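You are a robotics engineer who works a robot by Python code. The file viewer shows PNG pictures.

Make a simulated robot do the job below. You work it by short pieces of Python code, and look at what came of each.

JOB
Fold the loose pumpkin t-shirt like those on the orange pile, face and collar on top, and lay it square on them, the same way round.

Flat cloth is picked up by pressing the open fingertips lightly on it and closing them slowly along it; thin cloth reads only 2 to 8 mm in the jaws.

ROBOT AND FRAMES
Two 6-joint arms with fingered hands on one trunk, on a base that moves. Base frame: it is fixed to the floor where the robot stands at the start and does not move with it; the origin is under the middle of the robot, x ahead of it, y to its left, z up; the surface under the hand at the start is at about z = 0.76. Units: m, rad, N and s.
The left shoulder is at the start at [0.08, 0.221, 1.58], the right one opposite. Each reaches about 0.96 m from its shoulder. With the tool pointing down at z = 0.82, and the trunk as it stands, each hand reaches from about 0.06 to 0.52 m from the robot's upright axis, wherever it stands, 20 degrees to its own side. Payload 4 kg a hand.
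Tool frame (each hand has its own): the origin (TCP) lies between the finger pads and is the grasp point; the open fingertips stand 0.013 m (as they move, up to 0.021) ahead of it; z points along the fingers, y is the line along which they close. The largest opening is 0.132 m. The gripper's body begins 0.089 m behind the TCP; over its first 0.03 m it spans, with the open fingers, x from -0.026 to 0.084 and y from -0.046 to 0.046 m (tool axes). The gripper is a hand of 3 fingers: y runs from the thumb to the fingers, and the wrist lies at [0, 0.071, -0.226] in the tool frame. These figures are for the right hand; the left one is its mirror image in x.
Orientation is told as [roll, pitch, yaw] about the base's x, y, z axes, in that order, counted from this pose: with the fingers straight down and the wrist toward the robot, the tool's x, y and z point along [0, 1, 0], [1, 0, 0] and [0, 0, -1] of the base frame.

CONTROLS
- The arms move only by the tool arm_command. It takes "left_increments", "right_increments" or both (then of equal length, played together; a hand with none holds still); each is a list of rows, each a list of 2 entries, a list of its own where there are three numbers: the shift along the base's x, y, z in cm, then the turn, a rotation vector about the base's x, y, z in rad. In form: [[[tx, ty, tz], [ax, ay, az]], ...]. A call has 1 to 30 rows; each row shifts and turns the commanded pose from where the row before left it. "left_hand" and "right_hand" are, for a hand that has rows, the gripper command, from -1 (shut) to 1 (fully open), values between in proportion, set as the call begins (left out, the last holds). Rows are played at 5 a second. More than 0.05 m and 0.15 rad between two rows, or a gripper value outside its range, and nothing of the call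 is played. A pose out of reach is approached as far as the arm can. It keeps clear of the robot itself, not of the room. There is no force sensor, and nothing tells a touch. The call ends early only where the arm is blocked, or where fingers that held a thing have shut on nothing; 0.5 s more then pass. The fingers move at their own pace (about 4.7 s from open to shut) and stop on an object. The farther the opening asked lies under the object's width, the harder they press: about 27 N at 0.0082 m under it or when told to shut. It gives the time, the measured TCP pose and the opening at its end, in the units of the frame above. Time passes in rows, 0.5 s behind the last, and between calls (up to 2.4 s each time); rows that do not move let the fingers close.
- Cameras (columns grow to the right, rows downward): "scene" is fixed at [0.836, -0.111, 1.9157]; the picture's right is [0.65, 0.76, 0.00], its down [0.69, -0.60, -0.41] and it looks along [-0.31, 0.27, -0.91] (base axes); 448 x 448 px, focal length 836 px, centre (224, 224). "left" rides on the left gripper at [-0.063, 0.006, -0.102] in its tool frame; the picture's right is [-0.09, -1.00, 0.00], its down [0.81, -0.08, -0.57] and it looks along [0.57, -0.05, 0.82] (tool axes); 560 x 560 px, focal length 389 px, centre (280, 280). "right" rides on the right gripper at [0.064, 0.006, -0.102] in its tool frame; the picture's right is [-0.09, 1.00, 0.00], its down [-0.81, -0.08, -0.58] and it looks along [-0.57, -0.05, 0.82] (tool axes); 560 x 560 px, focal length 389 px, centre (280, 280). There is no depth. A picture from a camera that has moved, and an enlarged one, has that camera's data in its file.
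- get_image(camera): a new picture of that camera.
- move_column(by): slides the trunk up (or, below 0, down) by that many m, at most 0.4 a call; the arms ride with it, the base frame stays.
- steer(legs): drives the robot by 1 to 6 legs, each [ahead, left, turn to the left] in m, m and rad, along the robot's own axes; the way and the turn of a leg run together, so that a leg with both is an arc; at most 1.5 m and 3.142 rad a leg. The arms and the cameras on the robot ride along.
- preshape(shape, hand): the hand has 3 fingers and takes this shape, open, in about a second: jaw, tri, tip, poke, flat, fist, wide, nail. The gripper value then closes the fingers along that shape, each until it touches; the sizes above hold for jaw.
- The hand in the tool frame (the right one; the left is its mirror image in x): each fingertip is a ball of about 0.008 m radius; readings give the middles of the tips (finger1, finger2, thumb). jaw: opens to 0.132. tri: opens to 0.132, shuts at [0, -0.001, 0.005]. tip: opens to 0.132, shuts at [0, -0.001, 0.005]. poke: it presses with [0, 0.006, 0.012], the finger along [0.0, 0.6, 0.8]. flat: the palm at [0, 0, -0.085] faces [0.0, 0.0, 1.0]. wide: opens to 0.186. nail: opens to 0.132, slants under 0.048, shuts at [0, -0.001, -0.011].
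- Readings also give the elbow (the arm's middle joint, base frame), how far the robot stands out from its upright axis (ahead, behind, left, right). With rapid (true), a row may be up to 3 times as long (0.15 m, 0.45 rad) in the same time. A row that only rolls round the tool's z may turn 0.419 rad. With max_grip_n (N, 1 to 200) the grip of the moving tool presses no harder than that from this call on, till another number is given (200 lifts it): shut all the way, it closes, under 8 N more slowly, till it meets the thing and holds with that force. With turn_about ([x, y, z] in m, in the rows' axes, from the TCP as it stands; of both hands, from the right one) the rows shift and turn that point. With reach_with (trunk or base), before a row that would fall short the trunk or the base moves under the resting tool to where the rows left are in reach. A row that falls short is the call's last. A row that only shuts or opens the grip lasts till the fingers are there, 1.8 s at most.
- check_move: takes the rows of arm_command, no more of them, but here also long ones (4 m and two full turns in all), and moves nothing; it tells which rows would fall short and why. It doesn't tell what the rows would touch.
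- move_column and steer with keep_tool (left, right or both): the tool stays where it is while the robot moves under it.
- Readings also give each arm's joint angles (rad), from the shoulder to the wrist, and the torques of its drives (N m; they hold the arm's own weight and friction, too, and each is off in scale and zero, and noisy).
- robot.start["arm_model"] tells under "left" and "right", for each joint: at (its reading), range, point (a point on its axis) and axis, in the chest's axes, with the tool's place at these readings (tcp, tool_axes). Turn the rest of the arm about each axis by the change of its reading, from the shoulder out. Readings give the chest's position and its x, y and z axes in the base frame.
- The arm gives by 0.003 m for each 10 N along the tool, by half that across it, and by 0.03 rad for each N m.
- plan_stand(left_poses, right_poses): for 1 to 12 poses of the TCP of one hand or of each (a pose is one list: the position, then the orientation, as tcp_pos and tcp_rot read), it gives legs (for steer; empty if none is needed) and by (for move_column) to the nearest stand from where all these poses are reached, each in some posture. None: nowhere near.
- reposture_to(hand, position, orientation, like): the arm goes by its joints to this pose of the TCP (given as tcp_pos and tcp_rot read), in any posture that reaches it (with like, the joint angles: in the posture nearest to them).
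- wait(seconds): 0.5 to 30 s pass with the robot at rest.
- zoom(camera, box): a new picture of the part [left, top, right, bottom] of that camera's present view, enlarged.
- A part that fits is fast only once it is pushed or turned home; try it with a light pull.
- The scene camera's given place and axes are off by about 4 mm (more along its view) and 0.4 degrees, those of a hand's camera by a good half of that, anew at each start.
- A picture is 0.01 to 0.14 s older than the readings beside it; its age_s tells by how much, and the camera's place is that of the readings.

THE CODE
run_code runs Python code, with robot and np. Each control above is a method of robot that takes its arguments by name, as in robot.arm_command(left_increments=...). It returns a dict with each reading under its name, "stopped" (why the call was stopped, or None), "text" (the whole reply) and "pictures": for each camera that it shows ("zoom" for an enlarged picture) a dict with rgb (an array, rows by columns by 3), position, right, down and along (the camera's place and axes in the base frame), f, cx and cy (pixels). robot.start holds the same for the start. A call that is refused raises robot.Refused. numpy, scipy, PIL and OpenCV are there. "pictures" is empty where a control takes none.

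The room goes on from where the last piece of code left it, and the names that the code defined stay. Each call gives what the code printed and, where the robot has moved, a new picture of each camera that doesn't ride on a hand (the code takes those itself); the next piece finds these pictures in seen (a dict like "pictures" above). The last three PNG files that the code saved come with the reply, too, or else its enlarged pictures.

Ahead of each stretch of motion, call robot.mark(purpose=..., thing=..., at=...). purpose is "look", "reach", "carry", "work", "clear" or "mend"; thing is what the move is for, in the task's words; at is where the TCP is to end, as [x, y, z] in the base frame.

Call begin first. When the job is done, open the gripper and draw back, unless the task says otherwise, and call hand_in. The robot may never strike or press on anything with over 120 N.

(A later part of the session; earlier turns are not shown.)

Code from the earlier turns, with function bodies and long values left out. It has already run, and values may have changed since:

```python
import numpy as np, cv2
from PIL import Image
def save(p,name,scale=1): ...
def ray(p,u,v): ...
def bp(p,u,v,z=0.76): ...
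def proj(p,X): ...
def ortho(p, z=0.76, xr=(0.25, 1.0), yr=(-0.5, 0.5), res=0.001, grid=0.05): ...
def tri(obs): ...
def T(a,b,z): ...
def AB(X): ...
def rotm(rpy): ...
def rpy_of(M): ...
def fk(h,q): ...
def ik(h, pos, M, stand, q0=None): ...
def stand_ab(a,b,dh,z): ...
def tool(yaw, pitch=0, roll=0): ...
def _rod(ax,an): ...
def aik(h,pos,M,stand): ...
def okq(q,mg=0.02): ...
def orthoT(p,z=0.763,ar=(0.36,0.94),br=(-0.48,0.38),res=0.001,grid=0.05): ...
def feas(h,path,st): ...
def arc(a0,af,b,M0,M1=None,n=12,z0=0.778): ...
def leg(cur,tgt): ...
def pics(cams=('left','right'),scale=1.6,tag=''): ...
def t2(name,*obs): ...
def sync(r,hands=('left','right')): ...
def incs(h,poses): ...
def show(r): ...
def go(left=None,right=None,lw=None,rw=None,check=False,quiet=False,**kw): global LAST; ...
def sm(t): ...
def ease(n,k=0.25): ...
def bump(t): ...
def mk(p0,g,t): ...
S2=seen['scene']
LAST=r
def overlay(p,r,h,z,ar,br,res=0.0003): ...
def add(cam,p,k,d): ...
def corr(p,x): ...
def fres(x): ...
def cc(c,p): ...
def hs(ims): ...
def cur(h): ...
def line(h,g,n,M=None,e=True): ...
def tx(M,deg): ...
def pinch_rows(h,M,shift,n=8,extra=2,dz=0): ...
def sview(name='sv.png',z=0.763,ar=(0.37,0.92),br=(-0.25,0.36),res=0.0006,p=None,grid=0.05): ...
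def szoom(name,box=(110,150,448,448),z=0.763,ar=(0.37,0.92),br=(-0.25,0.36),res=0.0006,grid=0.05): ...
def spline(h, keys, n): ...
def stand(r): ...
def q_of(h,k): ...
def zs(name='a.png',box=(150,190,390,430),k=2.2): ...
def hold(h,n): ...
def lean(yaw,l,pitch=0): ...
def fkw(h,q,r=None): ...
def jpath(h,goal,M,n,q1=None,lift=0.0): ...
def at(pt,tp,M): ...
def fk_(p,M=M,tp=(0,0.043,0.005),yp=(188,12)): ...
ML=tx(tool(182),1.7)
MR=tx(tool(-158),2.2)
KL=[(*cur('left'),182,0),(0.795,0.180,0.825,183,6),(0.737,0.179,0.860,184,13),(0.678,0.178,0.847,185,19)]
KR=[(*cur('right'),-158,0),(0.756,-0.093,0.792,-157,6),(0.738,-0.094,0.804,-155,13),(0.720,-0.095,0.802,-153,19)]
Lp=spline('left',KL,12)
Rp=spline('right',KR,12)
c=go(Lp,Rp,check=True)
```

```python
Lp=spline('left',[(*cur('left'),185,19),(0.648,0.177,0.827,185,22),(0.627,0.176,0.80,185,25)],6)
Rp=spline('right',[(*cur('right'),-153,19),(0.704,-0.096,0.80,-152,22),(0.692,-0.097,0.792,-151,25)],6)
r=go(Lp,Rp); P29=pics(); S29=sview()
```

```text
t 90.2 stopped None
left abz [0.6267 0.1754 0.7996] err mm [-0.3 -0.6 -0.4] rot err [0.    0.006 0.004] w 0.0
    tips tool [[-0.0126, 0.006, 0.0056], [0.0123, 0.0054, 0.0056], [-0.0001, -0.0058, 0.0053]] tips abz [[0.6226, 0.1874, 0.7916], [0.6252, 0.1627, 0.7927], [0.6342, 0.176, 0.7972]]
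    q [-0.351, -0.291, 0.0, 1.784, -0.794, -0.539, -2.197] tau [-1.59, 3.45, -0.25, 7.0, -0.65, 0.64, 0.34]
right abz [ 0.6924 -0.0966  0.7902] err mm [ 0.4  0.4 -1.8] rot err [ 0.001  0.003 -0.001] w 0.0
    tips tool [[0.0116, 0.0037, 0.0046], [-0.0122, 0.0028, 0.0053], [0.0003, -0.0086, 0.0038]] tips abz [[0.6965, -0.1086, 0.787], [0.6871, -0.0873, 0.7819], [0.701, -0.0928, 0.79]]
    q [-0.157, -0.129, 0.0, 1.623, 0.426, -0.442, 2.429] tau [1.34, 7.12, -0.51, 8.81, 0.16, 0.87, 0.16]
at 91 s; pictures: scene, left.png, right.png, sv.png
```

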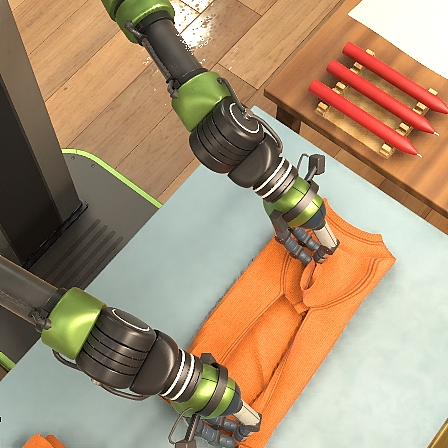

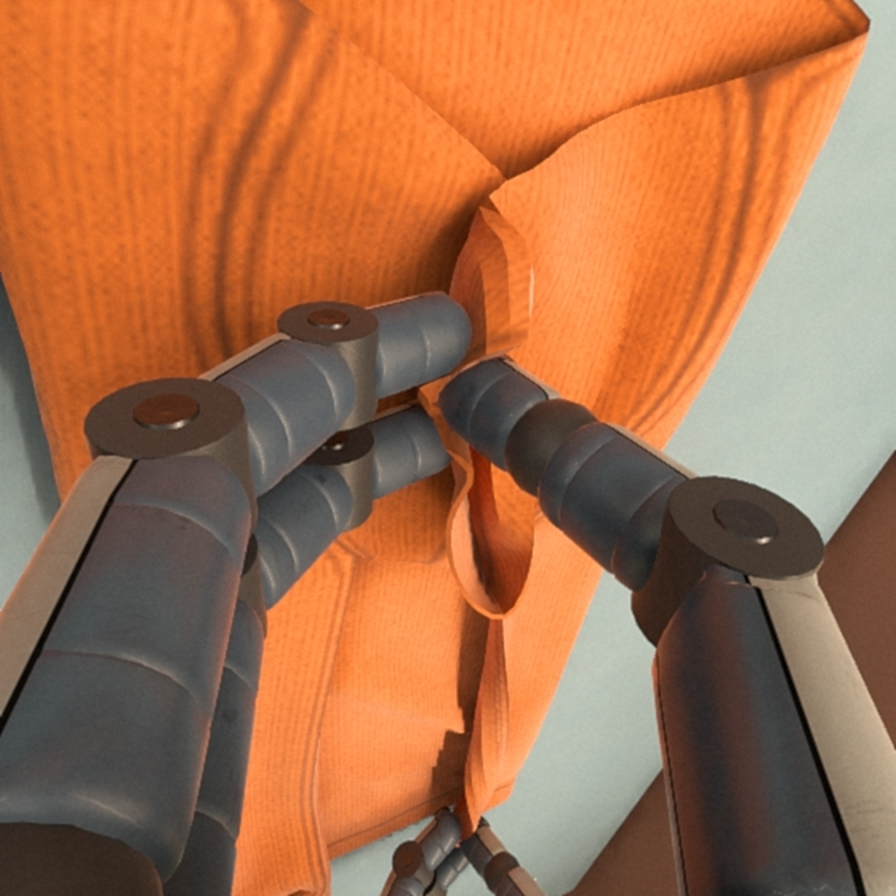

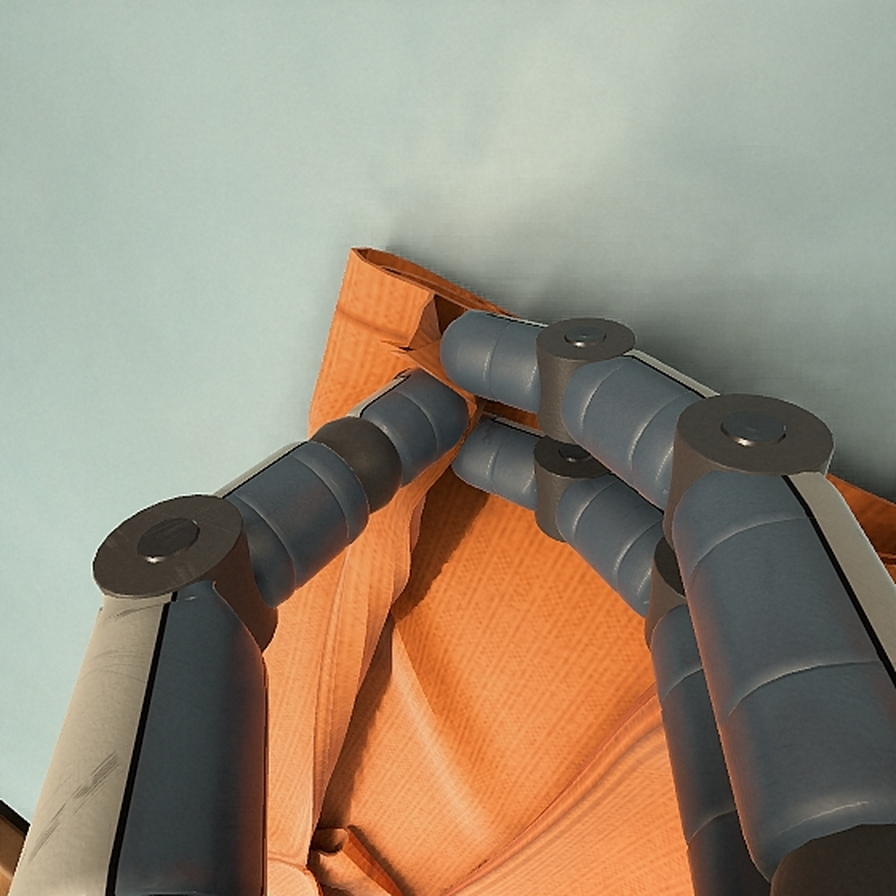

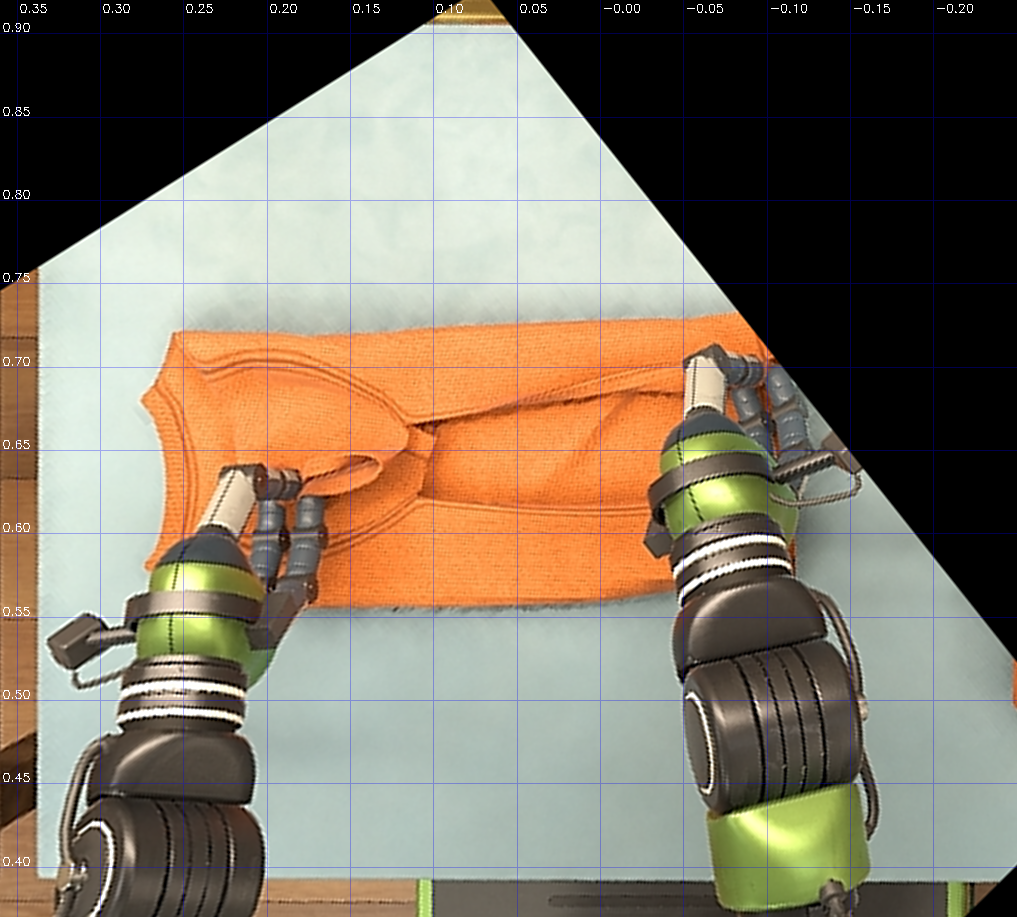

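```python
print('neighbour corner',AB(bp(cc('scene',S2),795/3,272/3,0.775)))
def qq(h,k,st):
    r=aik(h,T(*k[:3]),tool(*k[3:]),st); return None if r is None else (np.round(r[0][0],2),np.round(AB(r[1]),2))
for cz in (1.41,1.33):
    st=stand(LAST)[:3]+(cz,); print(cz)
    for k in [(0.645,-0.09,0.775,-90,0,0),(0.643,-0.02,0.89,-90,0,-8),(0.64,0.07,0.94,-90,0,-18),(0.636,0.17,0.88,-90,0,-28),(0.632,0.24,0.80,-90,0,-35),(0.632,0.24,0.80,-90,0,-20),(0.632,0.17,0.80,-90,0,-40),(0.64,0.09,0.775,-90,0,0)]:
        print('  ',k,qq('right',k,st))
for cz in (1.41,1.5,1.58):
    st=stand(LAST)[:3]+(cz,); print(cz)
    for k in [(0.64,0.17,0.90,-90,0,0),(0.64,0.24,1.0,-90,0,0),(0.66,-0.05,1.03,-45,10,0),(0.72,-0.335,1.03,0,20,0),(0.72,-0.335,1.03,0,40,0),(0.62,-0.335,0.93,0,45,0),(0.55,-0.335,0.86,0,55,0),(0.49,-0.335,0.815,0,65,0),(0.44,-0.335,0.815,0,65,0)]:
        print('  ',k,qq('right',k,st))
```

```text
neighbour corner [0.3942 0.3634 0.775 ]
1.41
   (0.645, -0.09, 0.775, -90, 0, 0) (array([-0.05,  0.13,  0.  ,  1.42,  0.7 , -1.53,  1.6 ]), array([ 0.3 , -0.18,  1.04]))
   (0.643, -0.02, 0.89, -90, 0, -8) (array([-0.28,  0.18,  0.  ,  1.71,  0.54, -1.7 ,  1.98]), array([ 0.32, -0.15,  1.05]))
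   (0.64, 0.07, 0.94, -90, 0, -18) (array([-0.54,  0.35,  0.  ,  1.64,  0.33, -1.77,  2.22]), array([ 0.36, -0.1 ,  1.07]))
   (0.636, 0.17, 0.88, -90, 0, -28) (array([-0.76,  0.56,  0.  ,  1.11,  0.15, -1.53,  2.33]), array([ 0.39, -0.02,  1.11]))
   (0.632, 0.24, 0.8, -90, 0, -35) None
   (0.632, 0.24, 0.8, -90, 0, -20) (array([-0.81,  0.72,  0.  ,  0.61,  0.27, -1.09,  2.28]), array([0.41, 0.02, 1.15]))
   (0.632, 0.17, 0.8, -90, 0, -40) None
   (0.64, 0.09, 0.775, -90, 0, 0) (array([-0.45,  0.24,  0.  ,  1.27,  0.66, -1.25,  1.89]), array([ 0.33, -0.13,  1.06]))
1.33
   (0.645, -0.09, 0.775, -90, 0, 0) (array([-0.05,  0.13,  0.  ,  1.66,  0.7 , -1.7 ,  1.75]), array([ 0.3 , -0.18,  0.96]))
   (0.643, -0.02, 0.89, -90, 0, -8) (array([-0.28,  0.25,  0.  ,  1.86,  0.57, -1.89,  2.1 ]), array([ 0.34, -0.15,  0.98]))
   (0.64, 0.07, 0.94, -90, 0, -18) (array([-0.54,  0.44,  0.  ,  1.76,  0.35, -1.97,  2.29]), array([ 0.38, -0.08,  1.01]))
   (0.636, 0.17, 0.88, -90, 0, -28) (array([-0.76,  0.59,  0.  ,  1.3 ,  0.15, -1.75,  2.37]), array([ 0.39, -0.02,  1.04]))
   (0.632, 0.24, 0.8, -90, 0, -35) (array([-0.87,  0.89,  0.  ,  0.5 ,  0.06, -1.32,  2.43]), array([0.42, 0.06, 1.12]))
   (0.632, 0.24, 0.8, -90, 0, -20) (array([-0.81,  0.64,  0.  ,  0.98,  0.24, -1.38,  2.36]), array([0.39, 0.  , 1.05]))
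   (0.632, 0.17, 0.8, -90, 0, -40) (array([-0.82,  0.68,  0.  ,  0.87, -0.  , -1.55,  2.39]), array([0.4 , 0.01, 1.06]))
   (0.64, 0.09, 0.775, -90, 0, 0) (array([-0.45,  0.23,  0.  ,  1.52,  0.62, -1.44,  2.03]), array([ 0.33, -0.13,  0.97]))
1.41
   (0.64, 0.17, 0.9, -90, 0, 0) (array([-0.59,  0.36,  0.  ,  1.47,  0.57, -1.43,  2.19]), array([ 0.36, -0.09,  1.07]))
   (0.64, 0.24, 1.0, -90, 0, 0) (array([-0.7 ,  0.54,  0.  ,  1.48,  0.52, -1.54,  2.38]), array([ 0.39, -0.04,  1.11]))
   (0.66, -0.05, 1.03, -45, 10, 0) (array([-0.18,  0.37,  0.  ,  1.88,  0.79, -2.35,  1.46]), array([ 0.39, -0.15,  1.07]))
   (0.72, -0.335, 1.03, 0, 20, 0) (array([ 0.3 ,  0.5 ,  0.  ,  1.68, -0.17, -2.51, -0.42]), array([ 0.42, -0.25,  1.1 ]))
   (0.72, -0.335, 1.03, 0, 40, 0) (array([ 0.35,  0.3 ,  0.  ,  1.94, -0.  , -2.25, -0.35]), array([ 0.36, -0.23,  1.06]))
   (0.62, -0.335, 0.93, 0, 45, 0) (array([ 0.48, -0.1 ,  0.  ,  2.09,  0.04, -1.92, -0.46]), array([ 0.22, -0.18,  1.03]))
   (0.55, -0.335, 0.86, 0, 55, 0) (array([ 0.68, -0.38,  0.  ,  2.06,  0.16, -1.48, -0.68]), array([ 0.14, -0.12,  1.05]))
   (0.49, -0.335, 0.815, 0, 65, 0) (array([ 1.  , -0.52,  0.  ,  1.93,  0.39, -1.2 , -1.1 ]), array([ 0.14, -0.06,  1.07]))
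   (0.44, -0.335, 0.815, 0, 65, 0) (array([ 1.27, -0.57,  0.  ,  1.96,  0.43, -1.28, -1.37]), array([ 0.17, -0.02,  1.07]))
1.5
   (0.64, 0.17, 0.9, -90, 0, 0) (array([-0.59,  0.35,  0.  ,  1.22,  0.61, -1.21,  2.05]), array([ 0.36, -0.09,  1.16]))
   (0.64, 0.24, 1.0, -90, 0, 0) (array([-0.7 ,  0.48,  0.  ,  1.31,  0.53, -1.34,  2.26]), array([ 0.38, -0.05,  1.19]))
   (0.66, -0.05, 1.03, -45, 10, 0) (array([-0.18,  0.26,  0.  ,  1.75,  0.66, -2.17,  1.26]), array([ 0.35, -0.16,  1.15]))
   (0.72, -0.335, 1.03, 0, 20, 0) (array([ 0.3 ,  0.41,  0.  ,  1.55, -0.13, -2.29, -0.37]), array([ 0.39, -0.24,  1.17]))
   (0.72, -0.335, 1.03, 0, 40, 0) (array([ 0.35,  0.2 ,  0.  ,  1.8 , -0.  , -2.  , -0.35]), array([ 0.32, -0.22,  1.14]))
   (0.62, -0.335, 0.93, 0, 45, 0) (array([ 0.48, -0.14,  0.  ,  1.86,  0.04, -1.65, -0.47]), array([ 0.21, -0.18,  1.12]))
   (0.55, -0.335, 0.86, 0, 55, 0) (array([ 0.68, -0.35,  0.  ,  1.77,  0.17, -1.22, -0.72]), array([ 0.15, -0.13,  1.13]))
   (0.49, -0.335, 0.815, 0, 65, 0) (array([ 1.  , -0.43,  0.  ,  1.59,  0.45, -0.97, -1.22]), array([ 0.15, -0.08,  1.14]))
   (0.44, -0.335, 0.815, 0, 65, 0) (array([ 1.27, -0.48,  0.  ,  1.62,  0.48, -1.06, -1.49]), array([ 0.18, -0.05,  1.15]))
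1.58
   (0.64, 0.17, 0.9, -90, 0, 0) (array([-0.59,  0.42,  0.  ,  0.87,  0.69, -0.99,  1.86]), array([ 0.37, -0.08,  1.25]))
   (0.64, 0.24, 1.0, -90, 0, 0) (array([-0.7 ,  0.48,  0.  ,  1.08,  0.57, -1.14,  2.13]), array([ 0.38, -0.05,  1.27]))
   (0.66, -0.05, 1.03, -45, 10, 0) (array([-0.18,  0.21,  0.  ,  1.58,  0.58, -1.99,  1.11]), array([ 0.33, -0.16,  1.22]))
   (0.72, -0.335, 1.03, 0, 20, 0) (array([ 0.3 ,  0.37,  0.  ,  1.37, -0.12, -2.08, -0.34]), array([ 0.38, -0.23,  1.24]))
   (0.72, -0.335, 1.03, 0, 40, 0) (array([ 0.35,  0.15,  0.  ,  1.62, -0.  , -1.77, -0.35]), array([ 0.31, -0.22,  1.22]))
   (0.62, -0.335, 0.93, 0, 45, 0) (array([ 0.48, -0.13,  0.  ,  1.62,  0.04, -1.42, -0.48]), array([ 0.21, -0.18,  1.2 ]))
   (0.55, -0.335, 0.86, 0, 55, 0) (array([ 0.68, -0.27,  0.  ,  1.46,  0.2 , -1.  , -0.77]), array([ 0.17, -0.14,  1.21]))
   (0.49, -0.335, 0.815, 0, 65, 0) (array([ 1.  , -0.29,  0.  ,  1.21,  0.54, -0.76, -1.37]), array([ 0.18, -0.12,  1.21]))
   (0.44, -0.335, 0.815, 0, 65, 0) (array([ 1.27, -0.34,  0.  ,  1.25,  0.56, -0.86, -1.63]), array([ 0.19, -0.1 ,  1.21]))
at 91 s; pictures: none, as the robot has not moved
```

```python
robot.mark(purpose='clear',thing='far side of the t-shirt',at=T(0.57,0.17,0.82).tolist())
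Lp=line('left',[0.619,0.176,0.798],3,tool(185,27)); Lp+=[Lp[-1]]*4
Rp=line('right',[0.686,-0.097,0.791],3,tool(-151,26)); Rp+=[Rp[-1]]*4
go(Lp,Rp,lw=0.016,rw=0.016,quiet=True)
Lp=spline('left',[(*cur('left'),185,27),(0.597,0.172,0.802,185,14),(0.572,0.168,0.802,185,3),(0.562,0.168,0.83,185,0)],9)
Rp=spline('right',[(*cur('right'),-151,26),(0.668,-0.098,0.795,-151,13),(0.650,-0.099,0.795,-151,2),(0.645,-0.099,0.825,-151,0)],9)
r=go(Lp,Rp); P30=pics(); S30=sview()
```

```text
t 95.0 stopped None
left abz [0.5619 0.1682 0.83  ] err mm [-0.1  0.2  0. ] rot err [-0.     0.003  0.003] w 0.0159
    tips tool [[-0.0116, 0.0159, 0.0044], [0.0119, 0.0163, 0.005], [0.0007, -0.0171, 0.0047]] tips abz [[0.5451, 0.1784, 0.8256], [0.5468, 0.1549, 0.825], [0.579, 0.1691, 0.8252]]
    q [-0.344, -0.241, 0.0, 1.979, -0.304, -1.108, -2.662] tau [-1.28, 6.01, -0.51, 7.07, -0.16, 0.48, 0.15]
right abz [ 0.645  -0.0984  0.8229] err mm [-0.   0.6 -2.1] rot err [-0.002 -0.001 -0.001] w 0.0166
    tips tool [[0.0125, 0.0162, 0.0049], [-0.0118, 0.0171, 0.0048], [0.0001, -0.0176, 0.0041]] tips abz [[0.6368, -0.1172, 0.818], [0.6243, -0.0964, 0.8181], [0.6604, -0.09, 0.8188]]
    q [-0.134, -0.037, 0.0, 1.763, 0.265, -1.073, 2.723] tau [0.5, 9.88, -0.36, 9.66, 0.15, 0.45, 0.23]
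at 95 s; pictures: scene, left.png, right.png, sv.png
```

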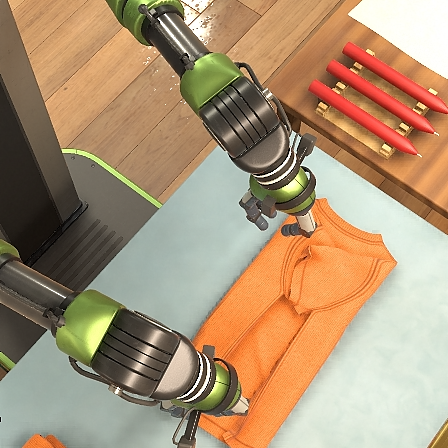

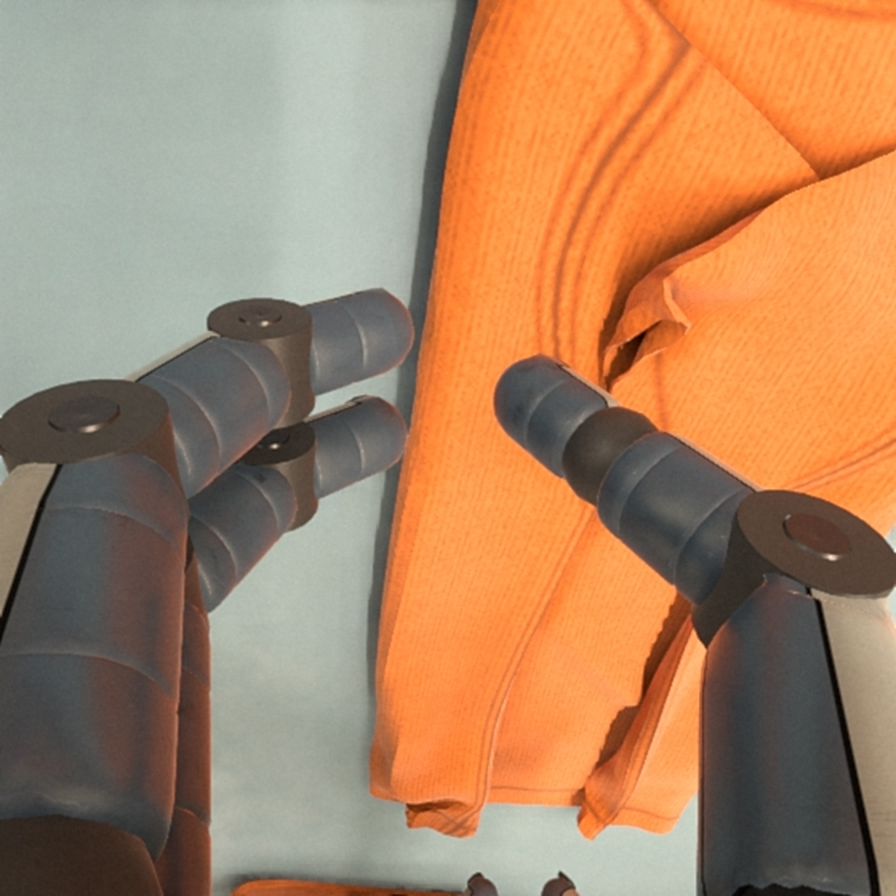

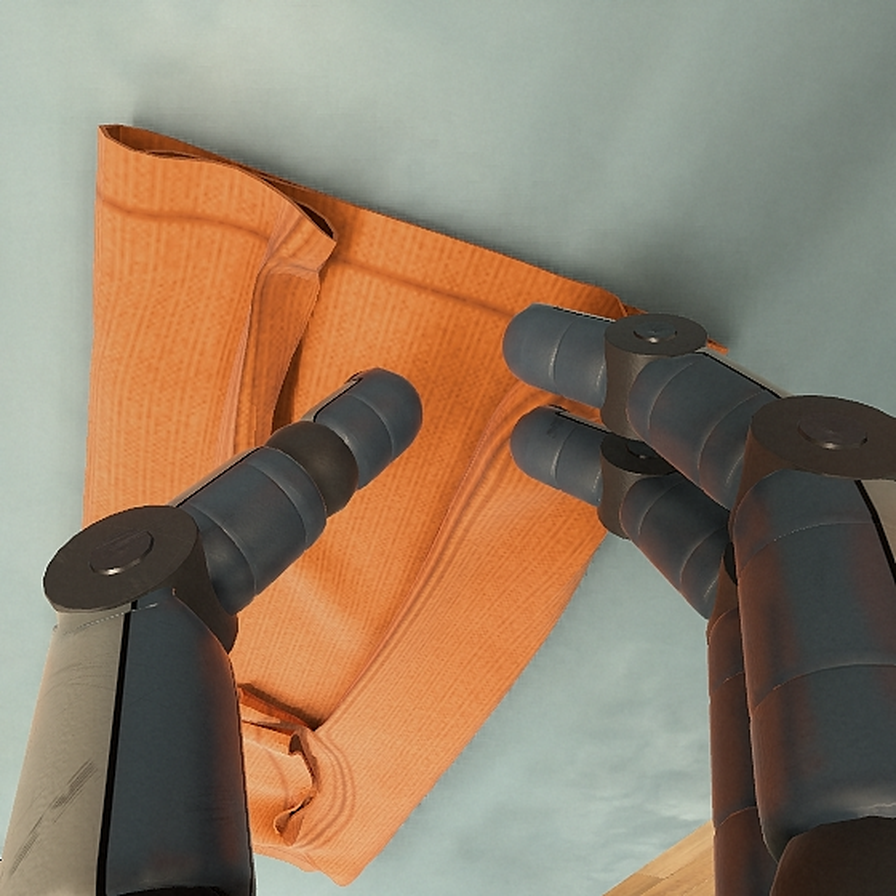

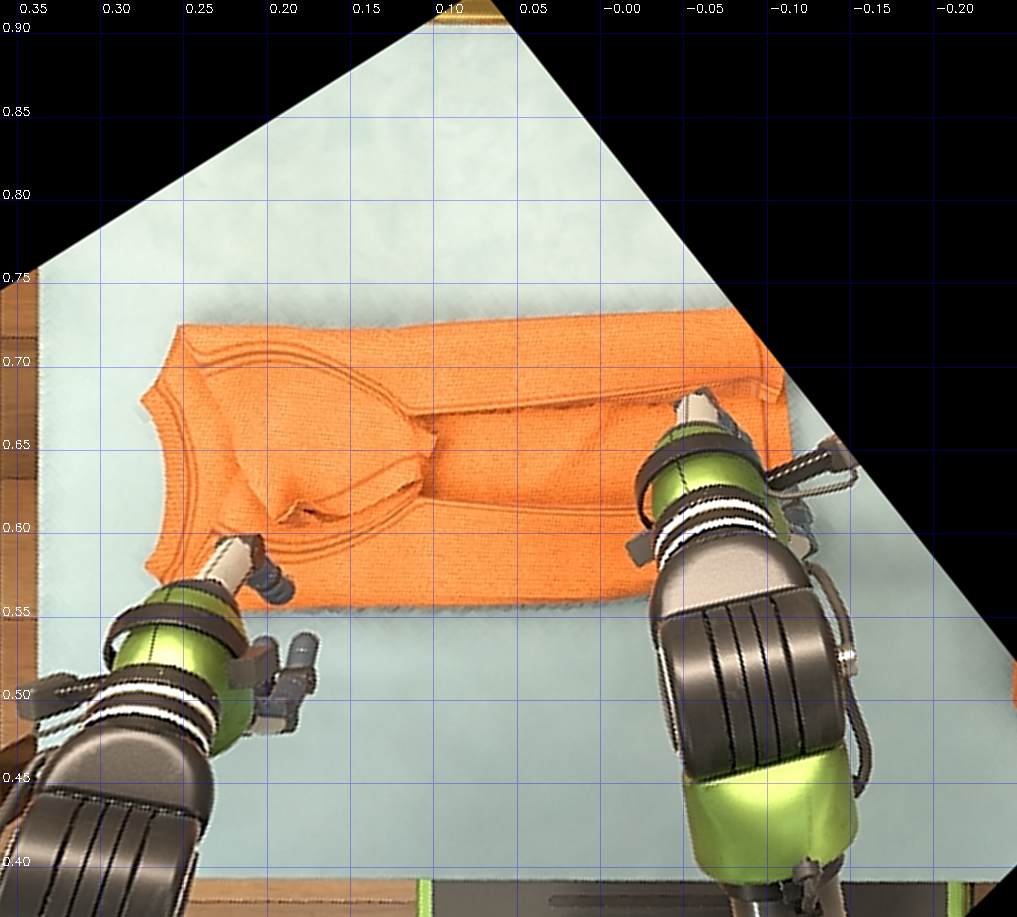

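```python
ST=stand(LAST)
print(q_of('left',(0.50,0.33,0.91,188,10)))
robot.mark(purpose='reach',thing='hem of the t-shirt',at=T(0.65,-0.10,0.775).tolist())
MR=tx(tool(-88),0.3)
Lp=line('left',[0.50,0.33,0.91],12,tool(188,10))
Rp=line('right',[0.650,-0.100,0.808],12,MR)
c=go(Lp,Rp,check=True)
if 'short' not in c['text']:
    r=go(Lp,Rp,lw=0.06,rw=0.036); P31=pics()
    Image.fromarray(overlay(cc('right',P31['right']),LAST,'right',0.764,(0.53,0.77),(-0.18,0.06))).save('ov.png')
```

```text
[ 0.34 -0.53  0.    2.36  0.2  -0.99  2.91]
left hand would fall short: row 8, 9, 10, 11 (row 8: joint 6 at its end (1 is at the shoulder); short by 0.011 m and 0.017 rad; no clear posture reaches the last pose from here; it does with the base 0.071 m ahead and 0.071 to the left; it does with the tool turned by [-0.227, 0.122, -0.035] rad about the base axes; with reach_with the robot looks for a place from which the rows are in reach)
left fingertips at the last pose, as now bent (base frame): [[0.412, 0.424, 0.902], [0.42, 0.401, 0.902], [0.446, 0.423, 0.909]]
right fingertips at the last pose, as now bent (base frame): [[0.672, 0.011, 0.801], [0.649, 0.004, 0.801], [0.653, 0.041, 0.802]]
at 95 s; pictures: scene
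```

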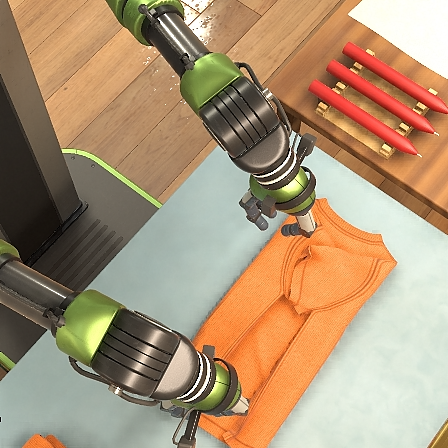

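```python
print(q_of('left',(0.49,0.33,0.91,215,5)))
Lp=line('left',[0.49,0.33,0.91],12,tool(215,5))
c=go(Lp,Rp,check=True)
if 'short' not in c['text']:
    r=go(Lp,Rp,lw=0.06,rw=0.036); P31=pics()
    Image.fromarray(overlay(cc('right',P31['right']),LAST,'right',0.764,(0.53,0.77),(-0.18,0.06))).save('ov.png')
```

```text
[ 0.16 -0.48  0.    2.36 -0.3  -1.17 -2.65]
every row is in reach
left fingertips at the last pose, as now bent (base frame): [[0.401, 0.413, 0.903], [0.418, 0.396, 0.904], [0.432, 0.428, 0.907]]
right fingertips at the last pose, as now bent (base frame): [[0.672, 0.011, 0.801], [0.649, 0.004, 0.801], [0.653, 0.041, 0.802]]
t 98.2 stopped None
left abz [0.4903 0.3303 0.91  ] err mm [0.3 0.3 0. ] rot err [0.001 0.007 0.001] w 0.0593
    tips tool [[-0.0118, 0.0372, 0.0048], [0.0115, 0.0378, 0.0055], [-0.0004, -0.0396, 0.0045]] tips abz [[0.4536, 0.3187, 0.9022], [0.4665, 0.2992, 0.9025], [0.5228, 0.3534, 0.9081]]
    q [0.148, -0.476, 0.0, 2.365, -0.305, -1.182, -2.651] tau [-2.7, -0.44, -1.3, 7.16, -0.5, 0.62, 0.17]
right abz [ 0.6501 -0.0992  0.8056] err mm [ 0.1  0.8 -2.4] rot err [-0.002 -0.004 -0.001] w 0.0354
    tips tool [[0.0121, 0.0257, 0.0042], [-0.0111, 0.0261, 0.0046], [0.0, -0.0268, 0.0041]] tips abz [[0.6631, -0.1245, 0.8016], [0.6399, -0.1257, 0.8011], [0.6492, -0.0724, 0.8013]]
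    q [-0.03, 0.14, 0.0, 1.508, 0.693, -1.628, 1.614] tau [0.44, 13.68, -0.11, 7.91, 0.7, 0.14, 0.17]
at 98 s; pictures: scene, left.png, right.png, ov.png
```

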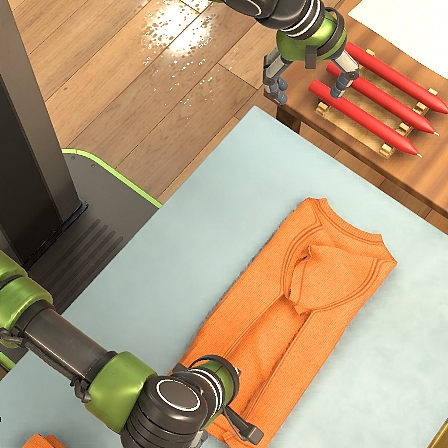

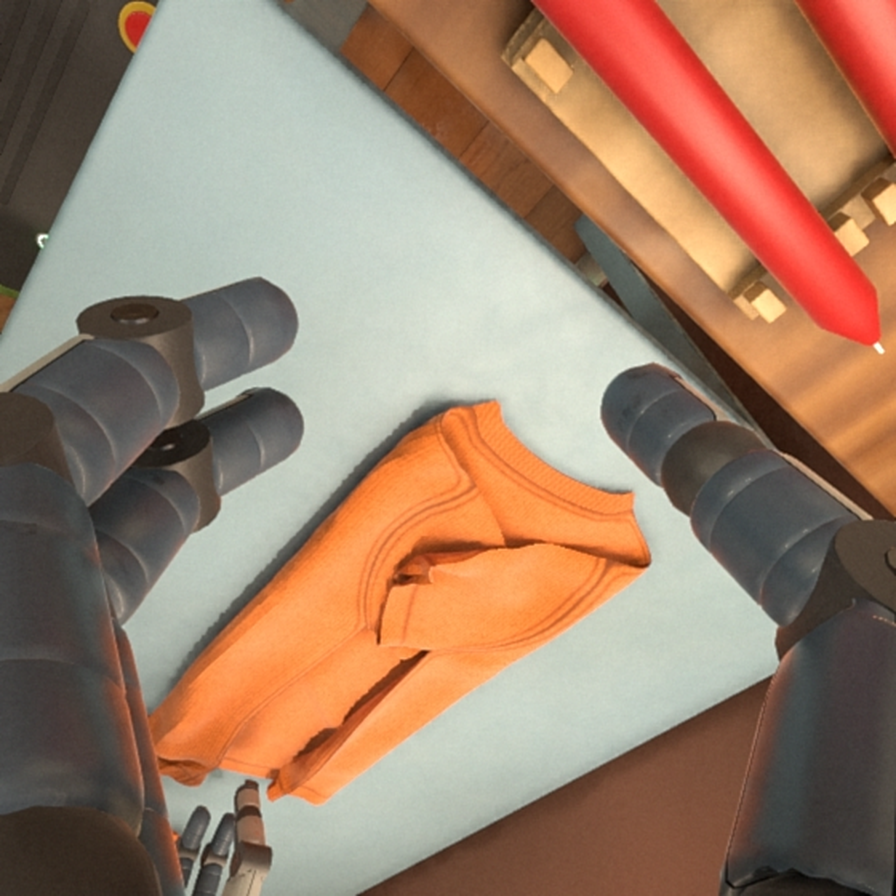

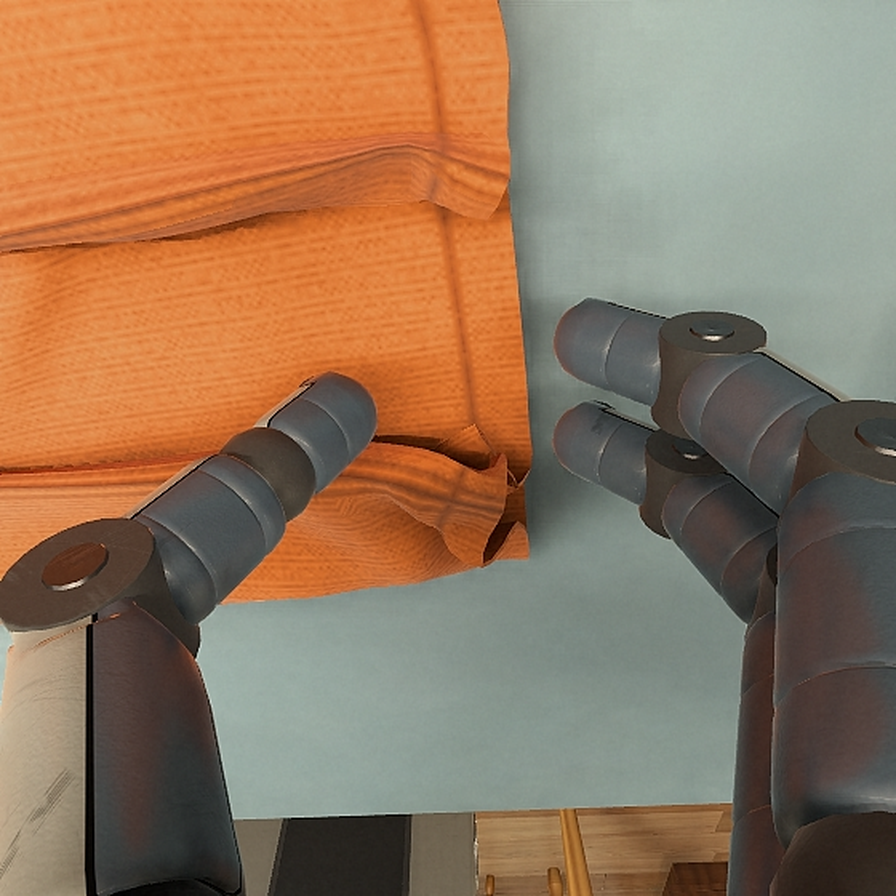

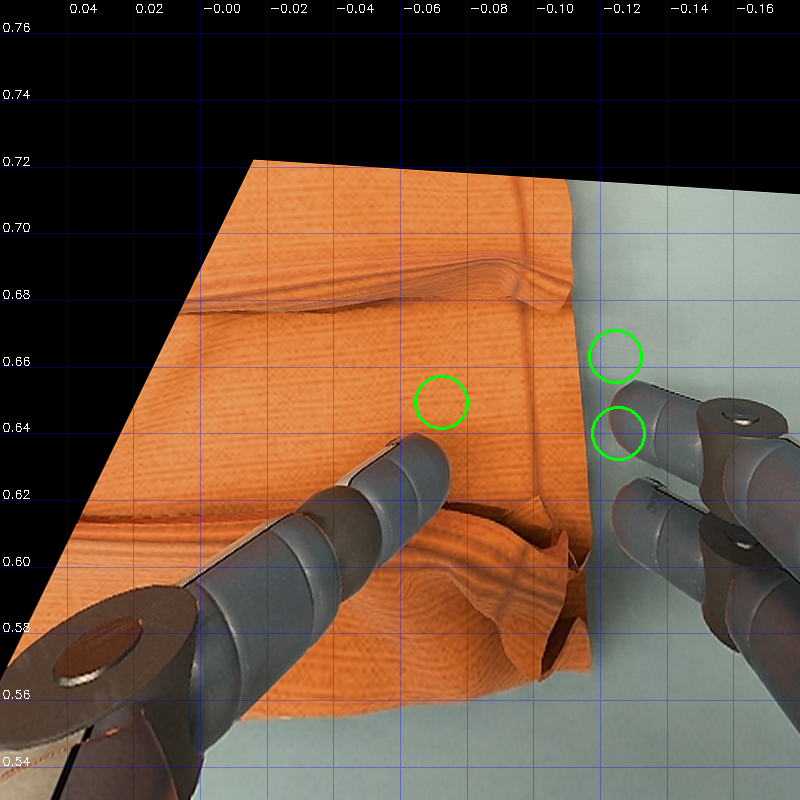

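```python
MR=tx(tool(-88),0.0)
go(None,line('right',[0.650,-0.101,0.7742],4,MR),quiet=True)
robot.mark(purpose='work',thing='pinch the hem of the t-shirt',at=T(0.65,-0.084,0.775).tolist())
r=go(None,pinch_rows('right',MR,0.017,n=6,extra=3),rw=0)
P32=pics(); S32=sview()
```

```text
t 101.7 stopped None
left abz [0.4901 0.3305 0.9099] err mm [ 0.1  0.5 -0.1] rot err [0.001 0.007 0.002] w 0.0593
    tips tool [[-0.0118, 0.0372, 0.0048], [0.0115, 0.0378, 0.0055], [-0.0004, -0.0396, 0.0045]] tips abz [[0.4534, 0.3188, 0.9021], [0.4663, 0.2993, 0.9024], [0.5226, 0.3536, 0.908]]
    q [0.148, -0.476, 0.0, 2.365, -0.307, -1.183, -2.649] tau [-1.2, -0.34, -1.21, 6.88, -0.33, 0.5, 0.16]
right abz [ 0.6508 -0.0821  0.775 ] err mm [1.4 1.9 0.8] rot err [ 0.003  0.    -0.001] w 0.0
    tips tool [[0.012, 0.0041, 0.0052], [-0.0123, 0.0037, 0.0059], [-0.0001, -0.0082, 0.0032]] tips abz [[0.6629, -0.0858, 0.7698], [0.6386, -0.0862, 0.7691], [0.6504, -0.0739, 0.7718]]
    q [-0.063, 0.155, 0.0, 1.396, 0.702, -1.536, 1.581] tau [1.26, 10.41, -0.61, 6.02, -0.17, 0.15, 0.16]
at 102 s; pictures: scene, left.png, right.png, sv.png
```

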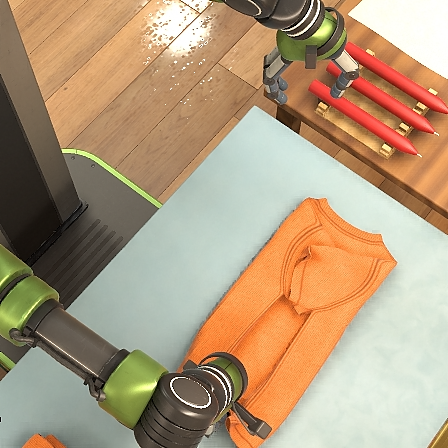

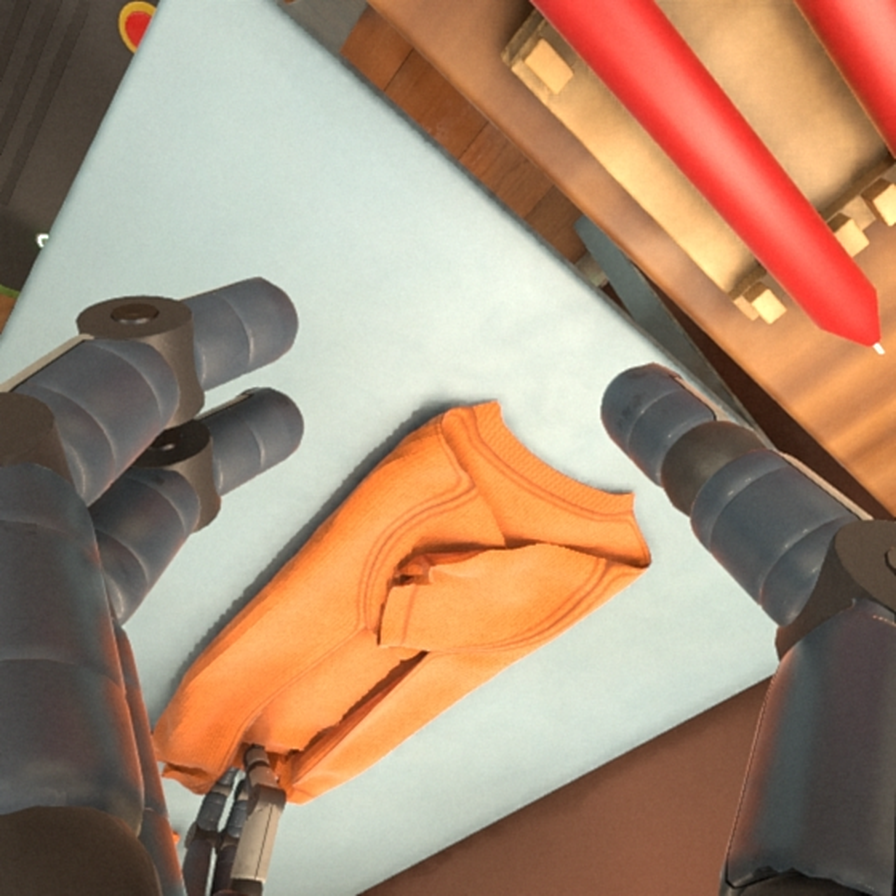

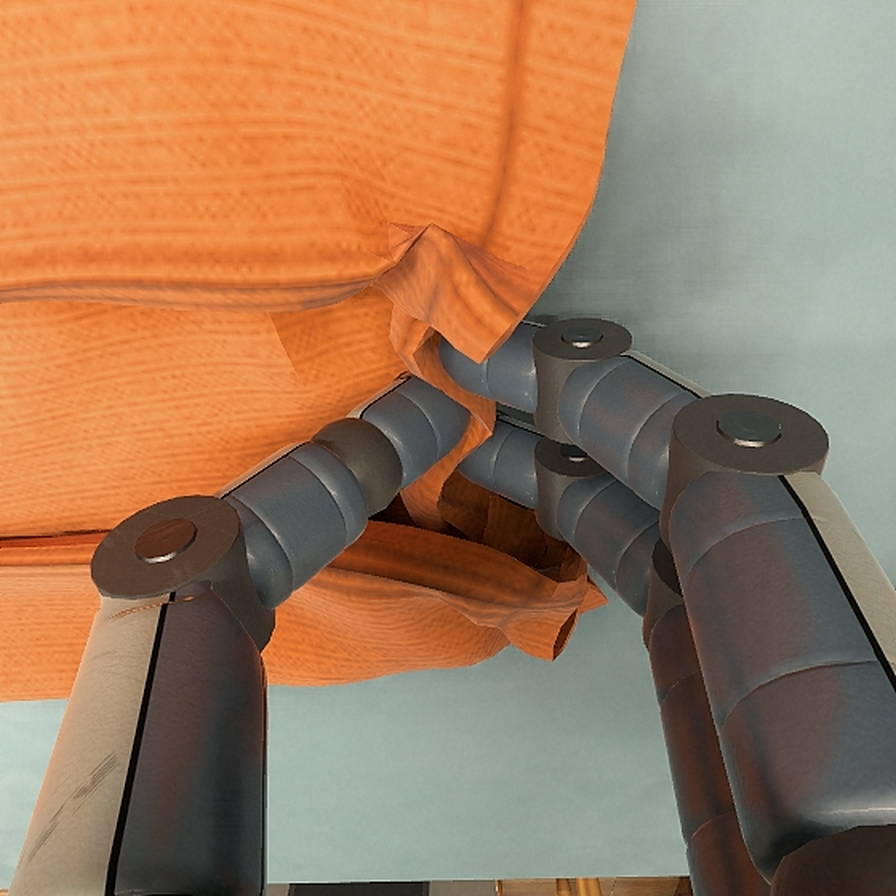

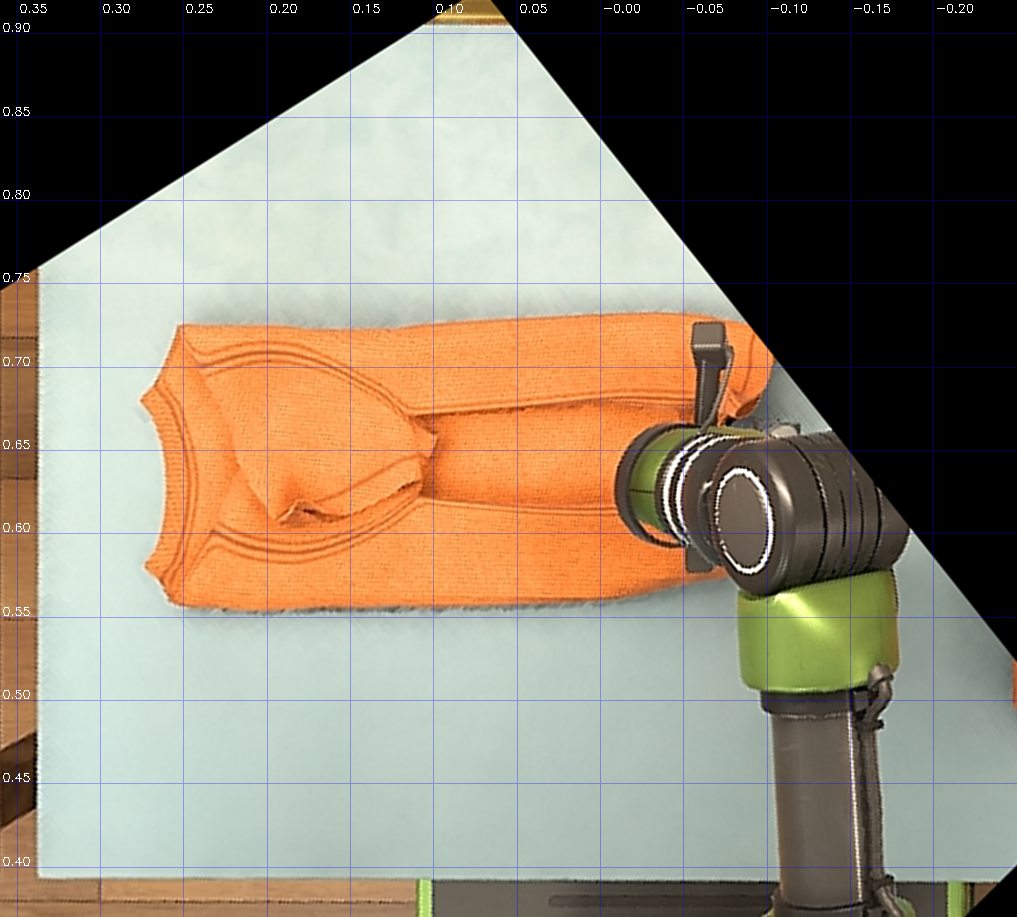

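```python
robot.mark(purpose='work',thing='fold the hem half of the t-shirt up to the shoulders',at=T(0.64,0.21,0.80).tolist())
Rp=spline('right',[(*cur('right'),-88,0,0),(0.649,-0.076,0.82,-88,0,0),(0.648,-0.04,0.875,-88,0,-3),(0.646,0.012,0.913,-88,0,-8)],10)
r=go(None,Rp); P33=pics(); S33=sview()
```

```text
t 104.2 stopped None
left abz [0.4903 0.3306 0.9099] err mm [ 0.3  0.6 -0.1] rot err [0.001 0.007 0.002] w 0.0593
    tips tool [[-0.0118, 0.0372, 0.0048], [0.0115, 0.0378, 0.0055], [-0.0004, -0.0396, 0.0045]] tips abz [[0.4535, 0.3188, 0.9021], [0.4665, 0.2994, 0.9024], [0.5227, 0.3537, 0.908]]
    q [0.148, -0.476, 0.0, 2.367, -0.305, -1.182, -2.649] tau [-1.89, -1.18, -0.4, 6.69, -0.29, 0.6, 0.28]
right abz [0.6462 0.0132 0.9113] err mm [ 0.2  1.2 -1.7] rot err [-0.001  0.     0.001] w 0.0
    tips tool [[0.012, 0.0026, 0.0046], [-0.0127, 0.0041, 0.0053], [0.0009, -0.0073, 0.0034]] tips abz [[0.6583, 0.0104, 0.9071], [0.6337, 0.0079, 0.9067], [0.6468, 0.02, 0.9069]]
    q [-0.349, 0.239, 0.0, 1.709, 0.536, -1.733, 2.033] tau [0.6, 16.85, 0.38, 7.74, 0.47, 0.29, 0.37]
at 106 s; pictures: scene, left.png, right.png, sv.png
```

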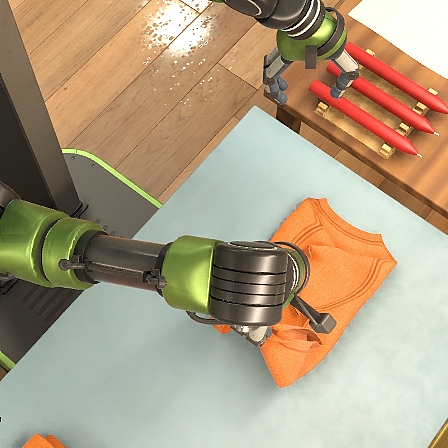

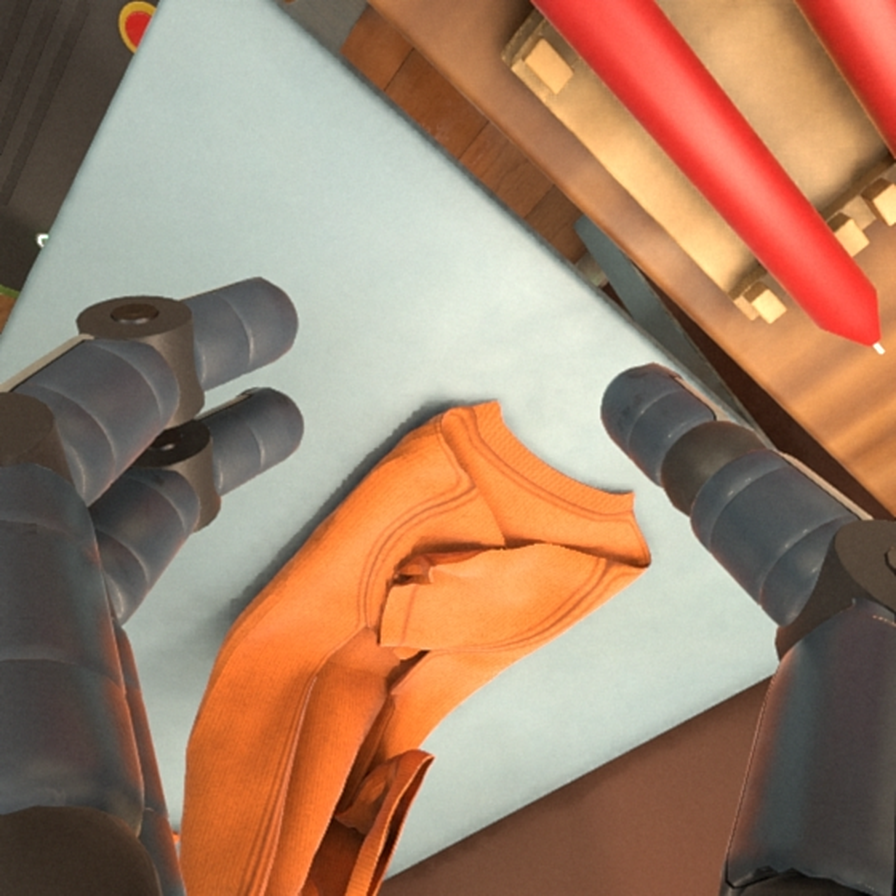

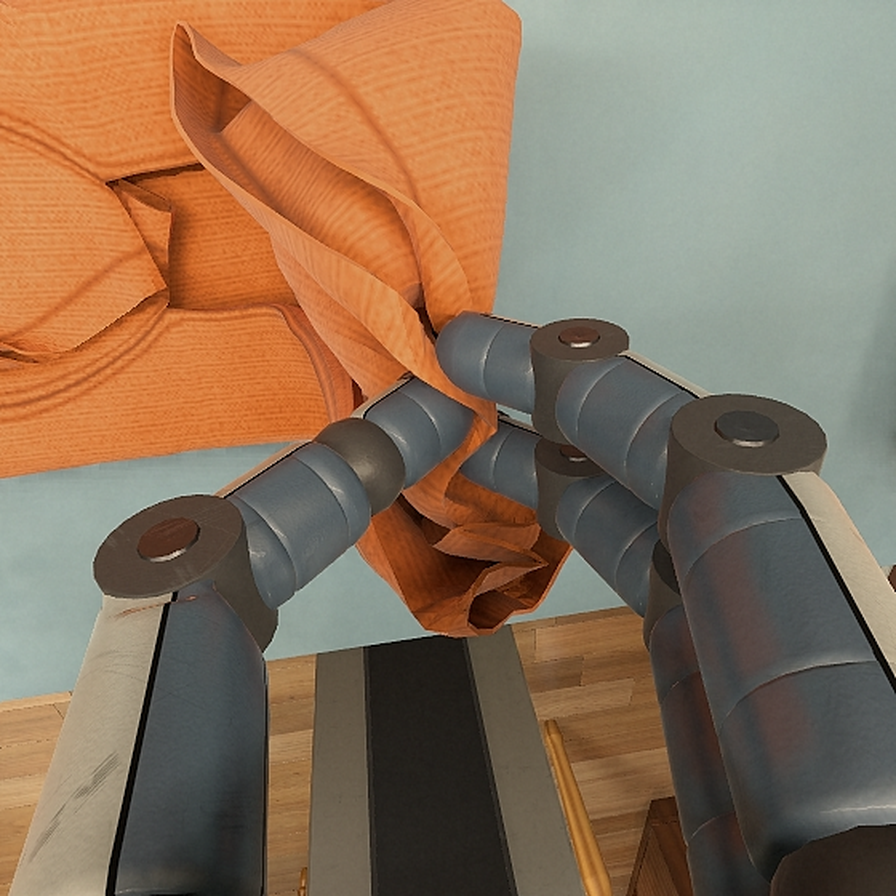

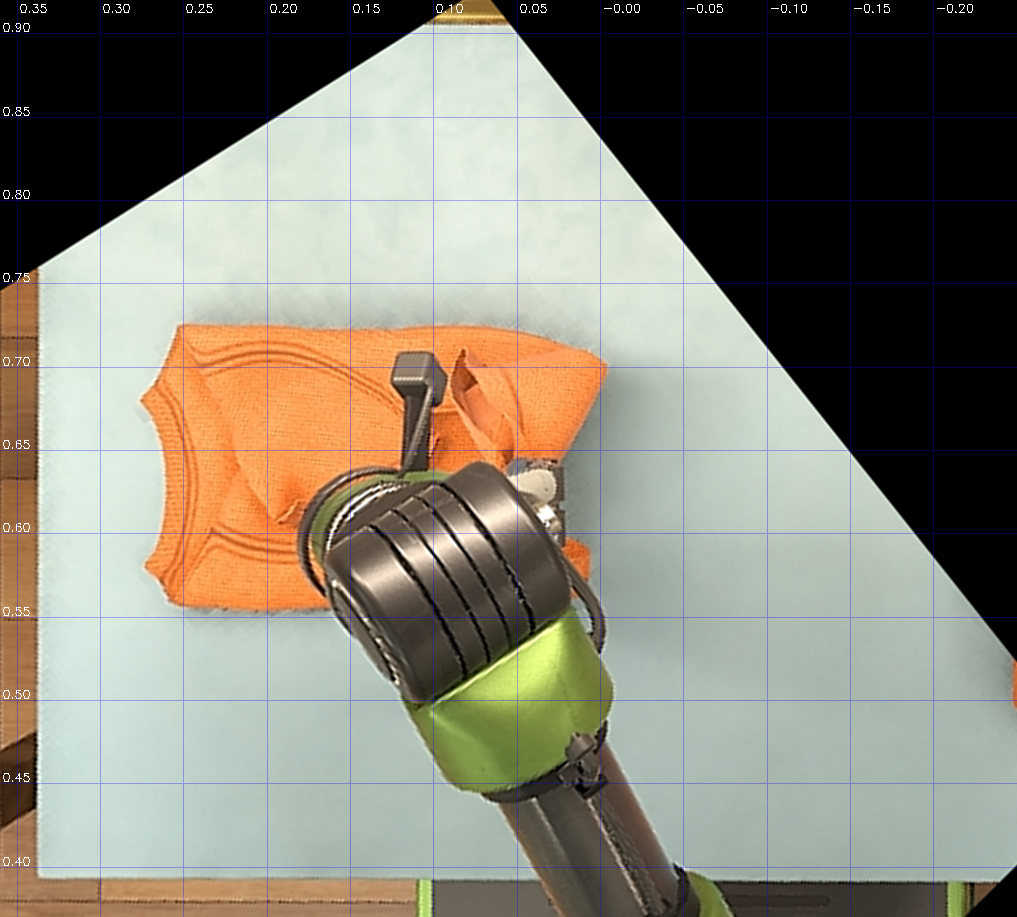

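```python
za=zs('a.png',(190,190,410,410),2.2)
zl=robot.zoom(camera='left',box=[90,340,310,560])['pictures']['zoom']; save(zl,'b.png',1.7)
zr=robot.zoom(camera='right',box=[20,0,420,400])['pictures']['zoom']; save(zr,'c.png',1.7)
```

```text
at 106 s; pictures: a.png, b.png, c.png
```

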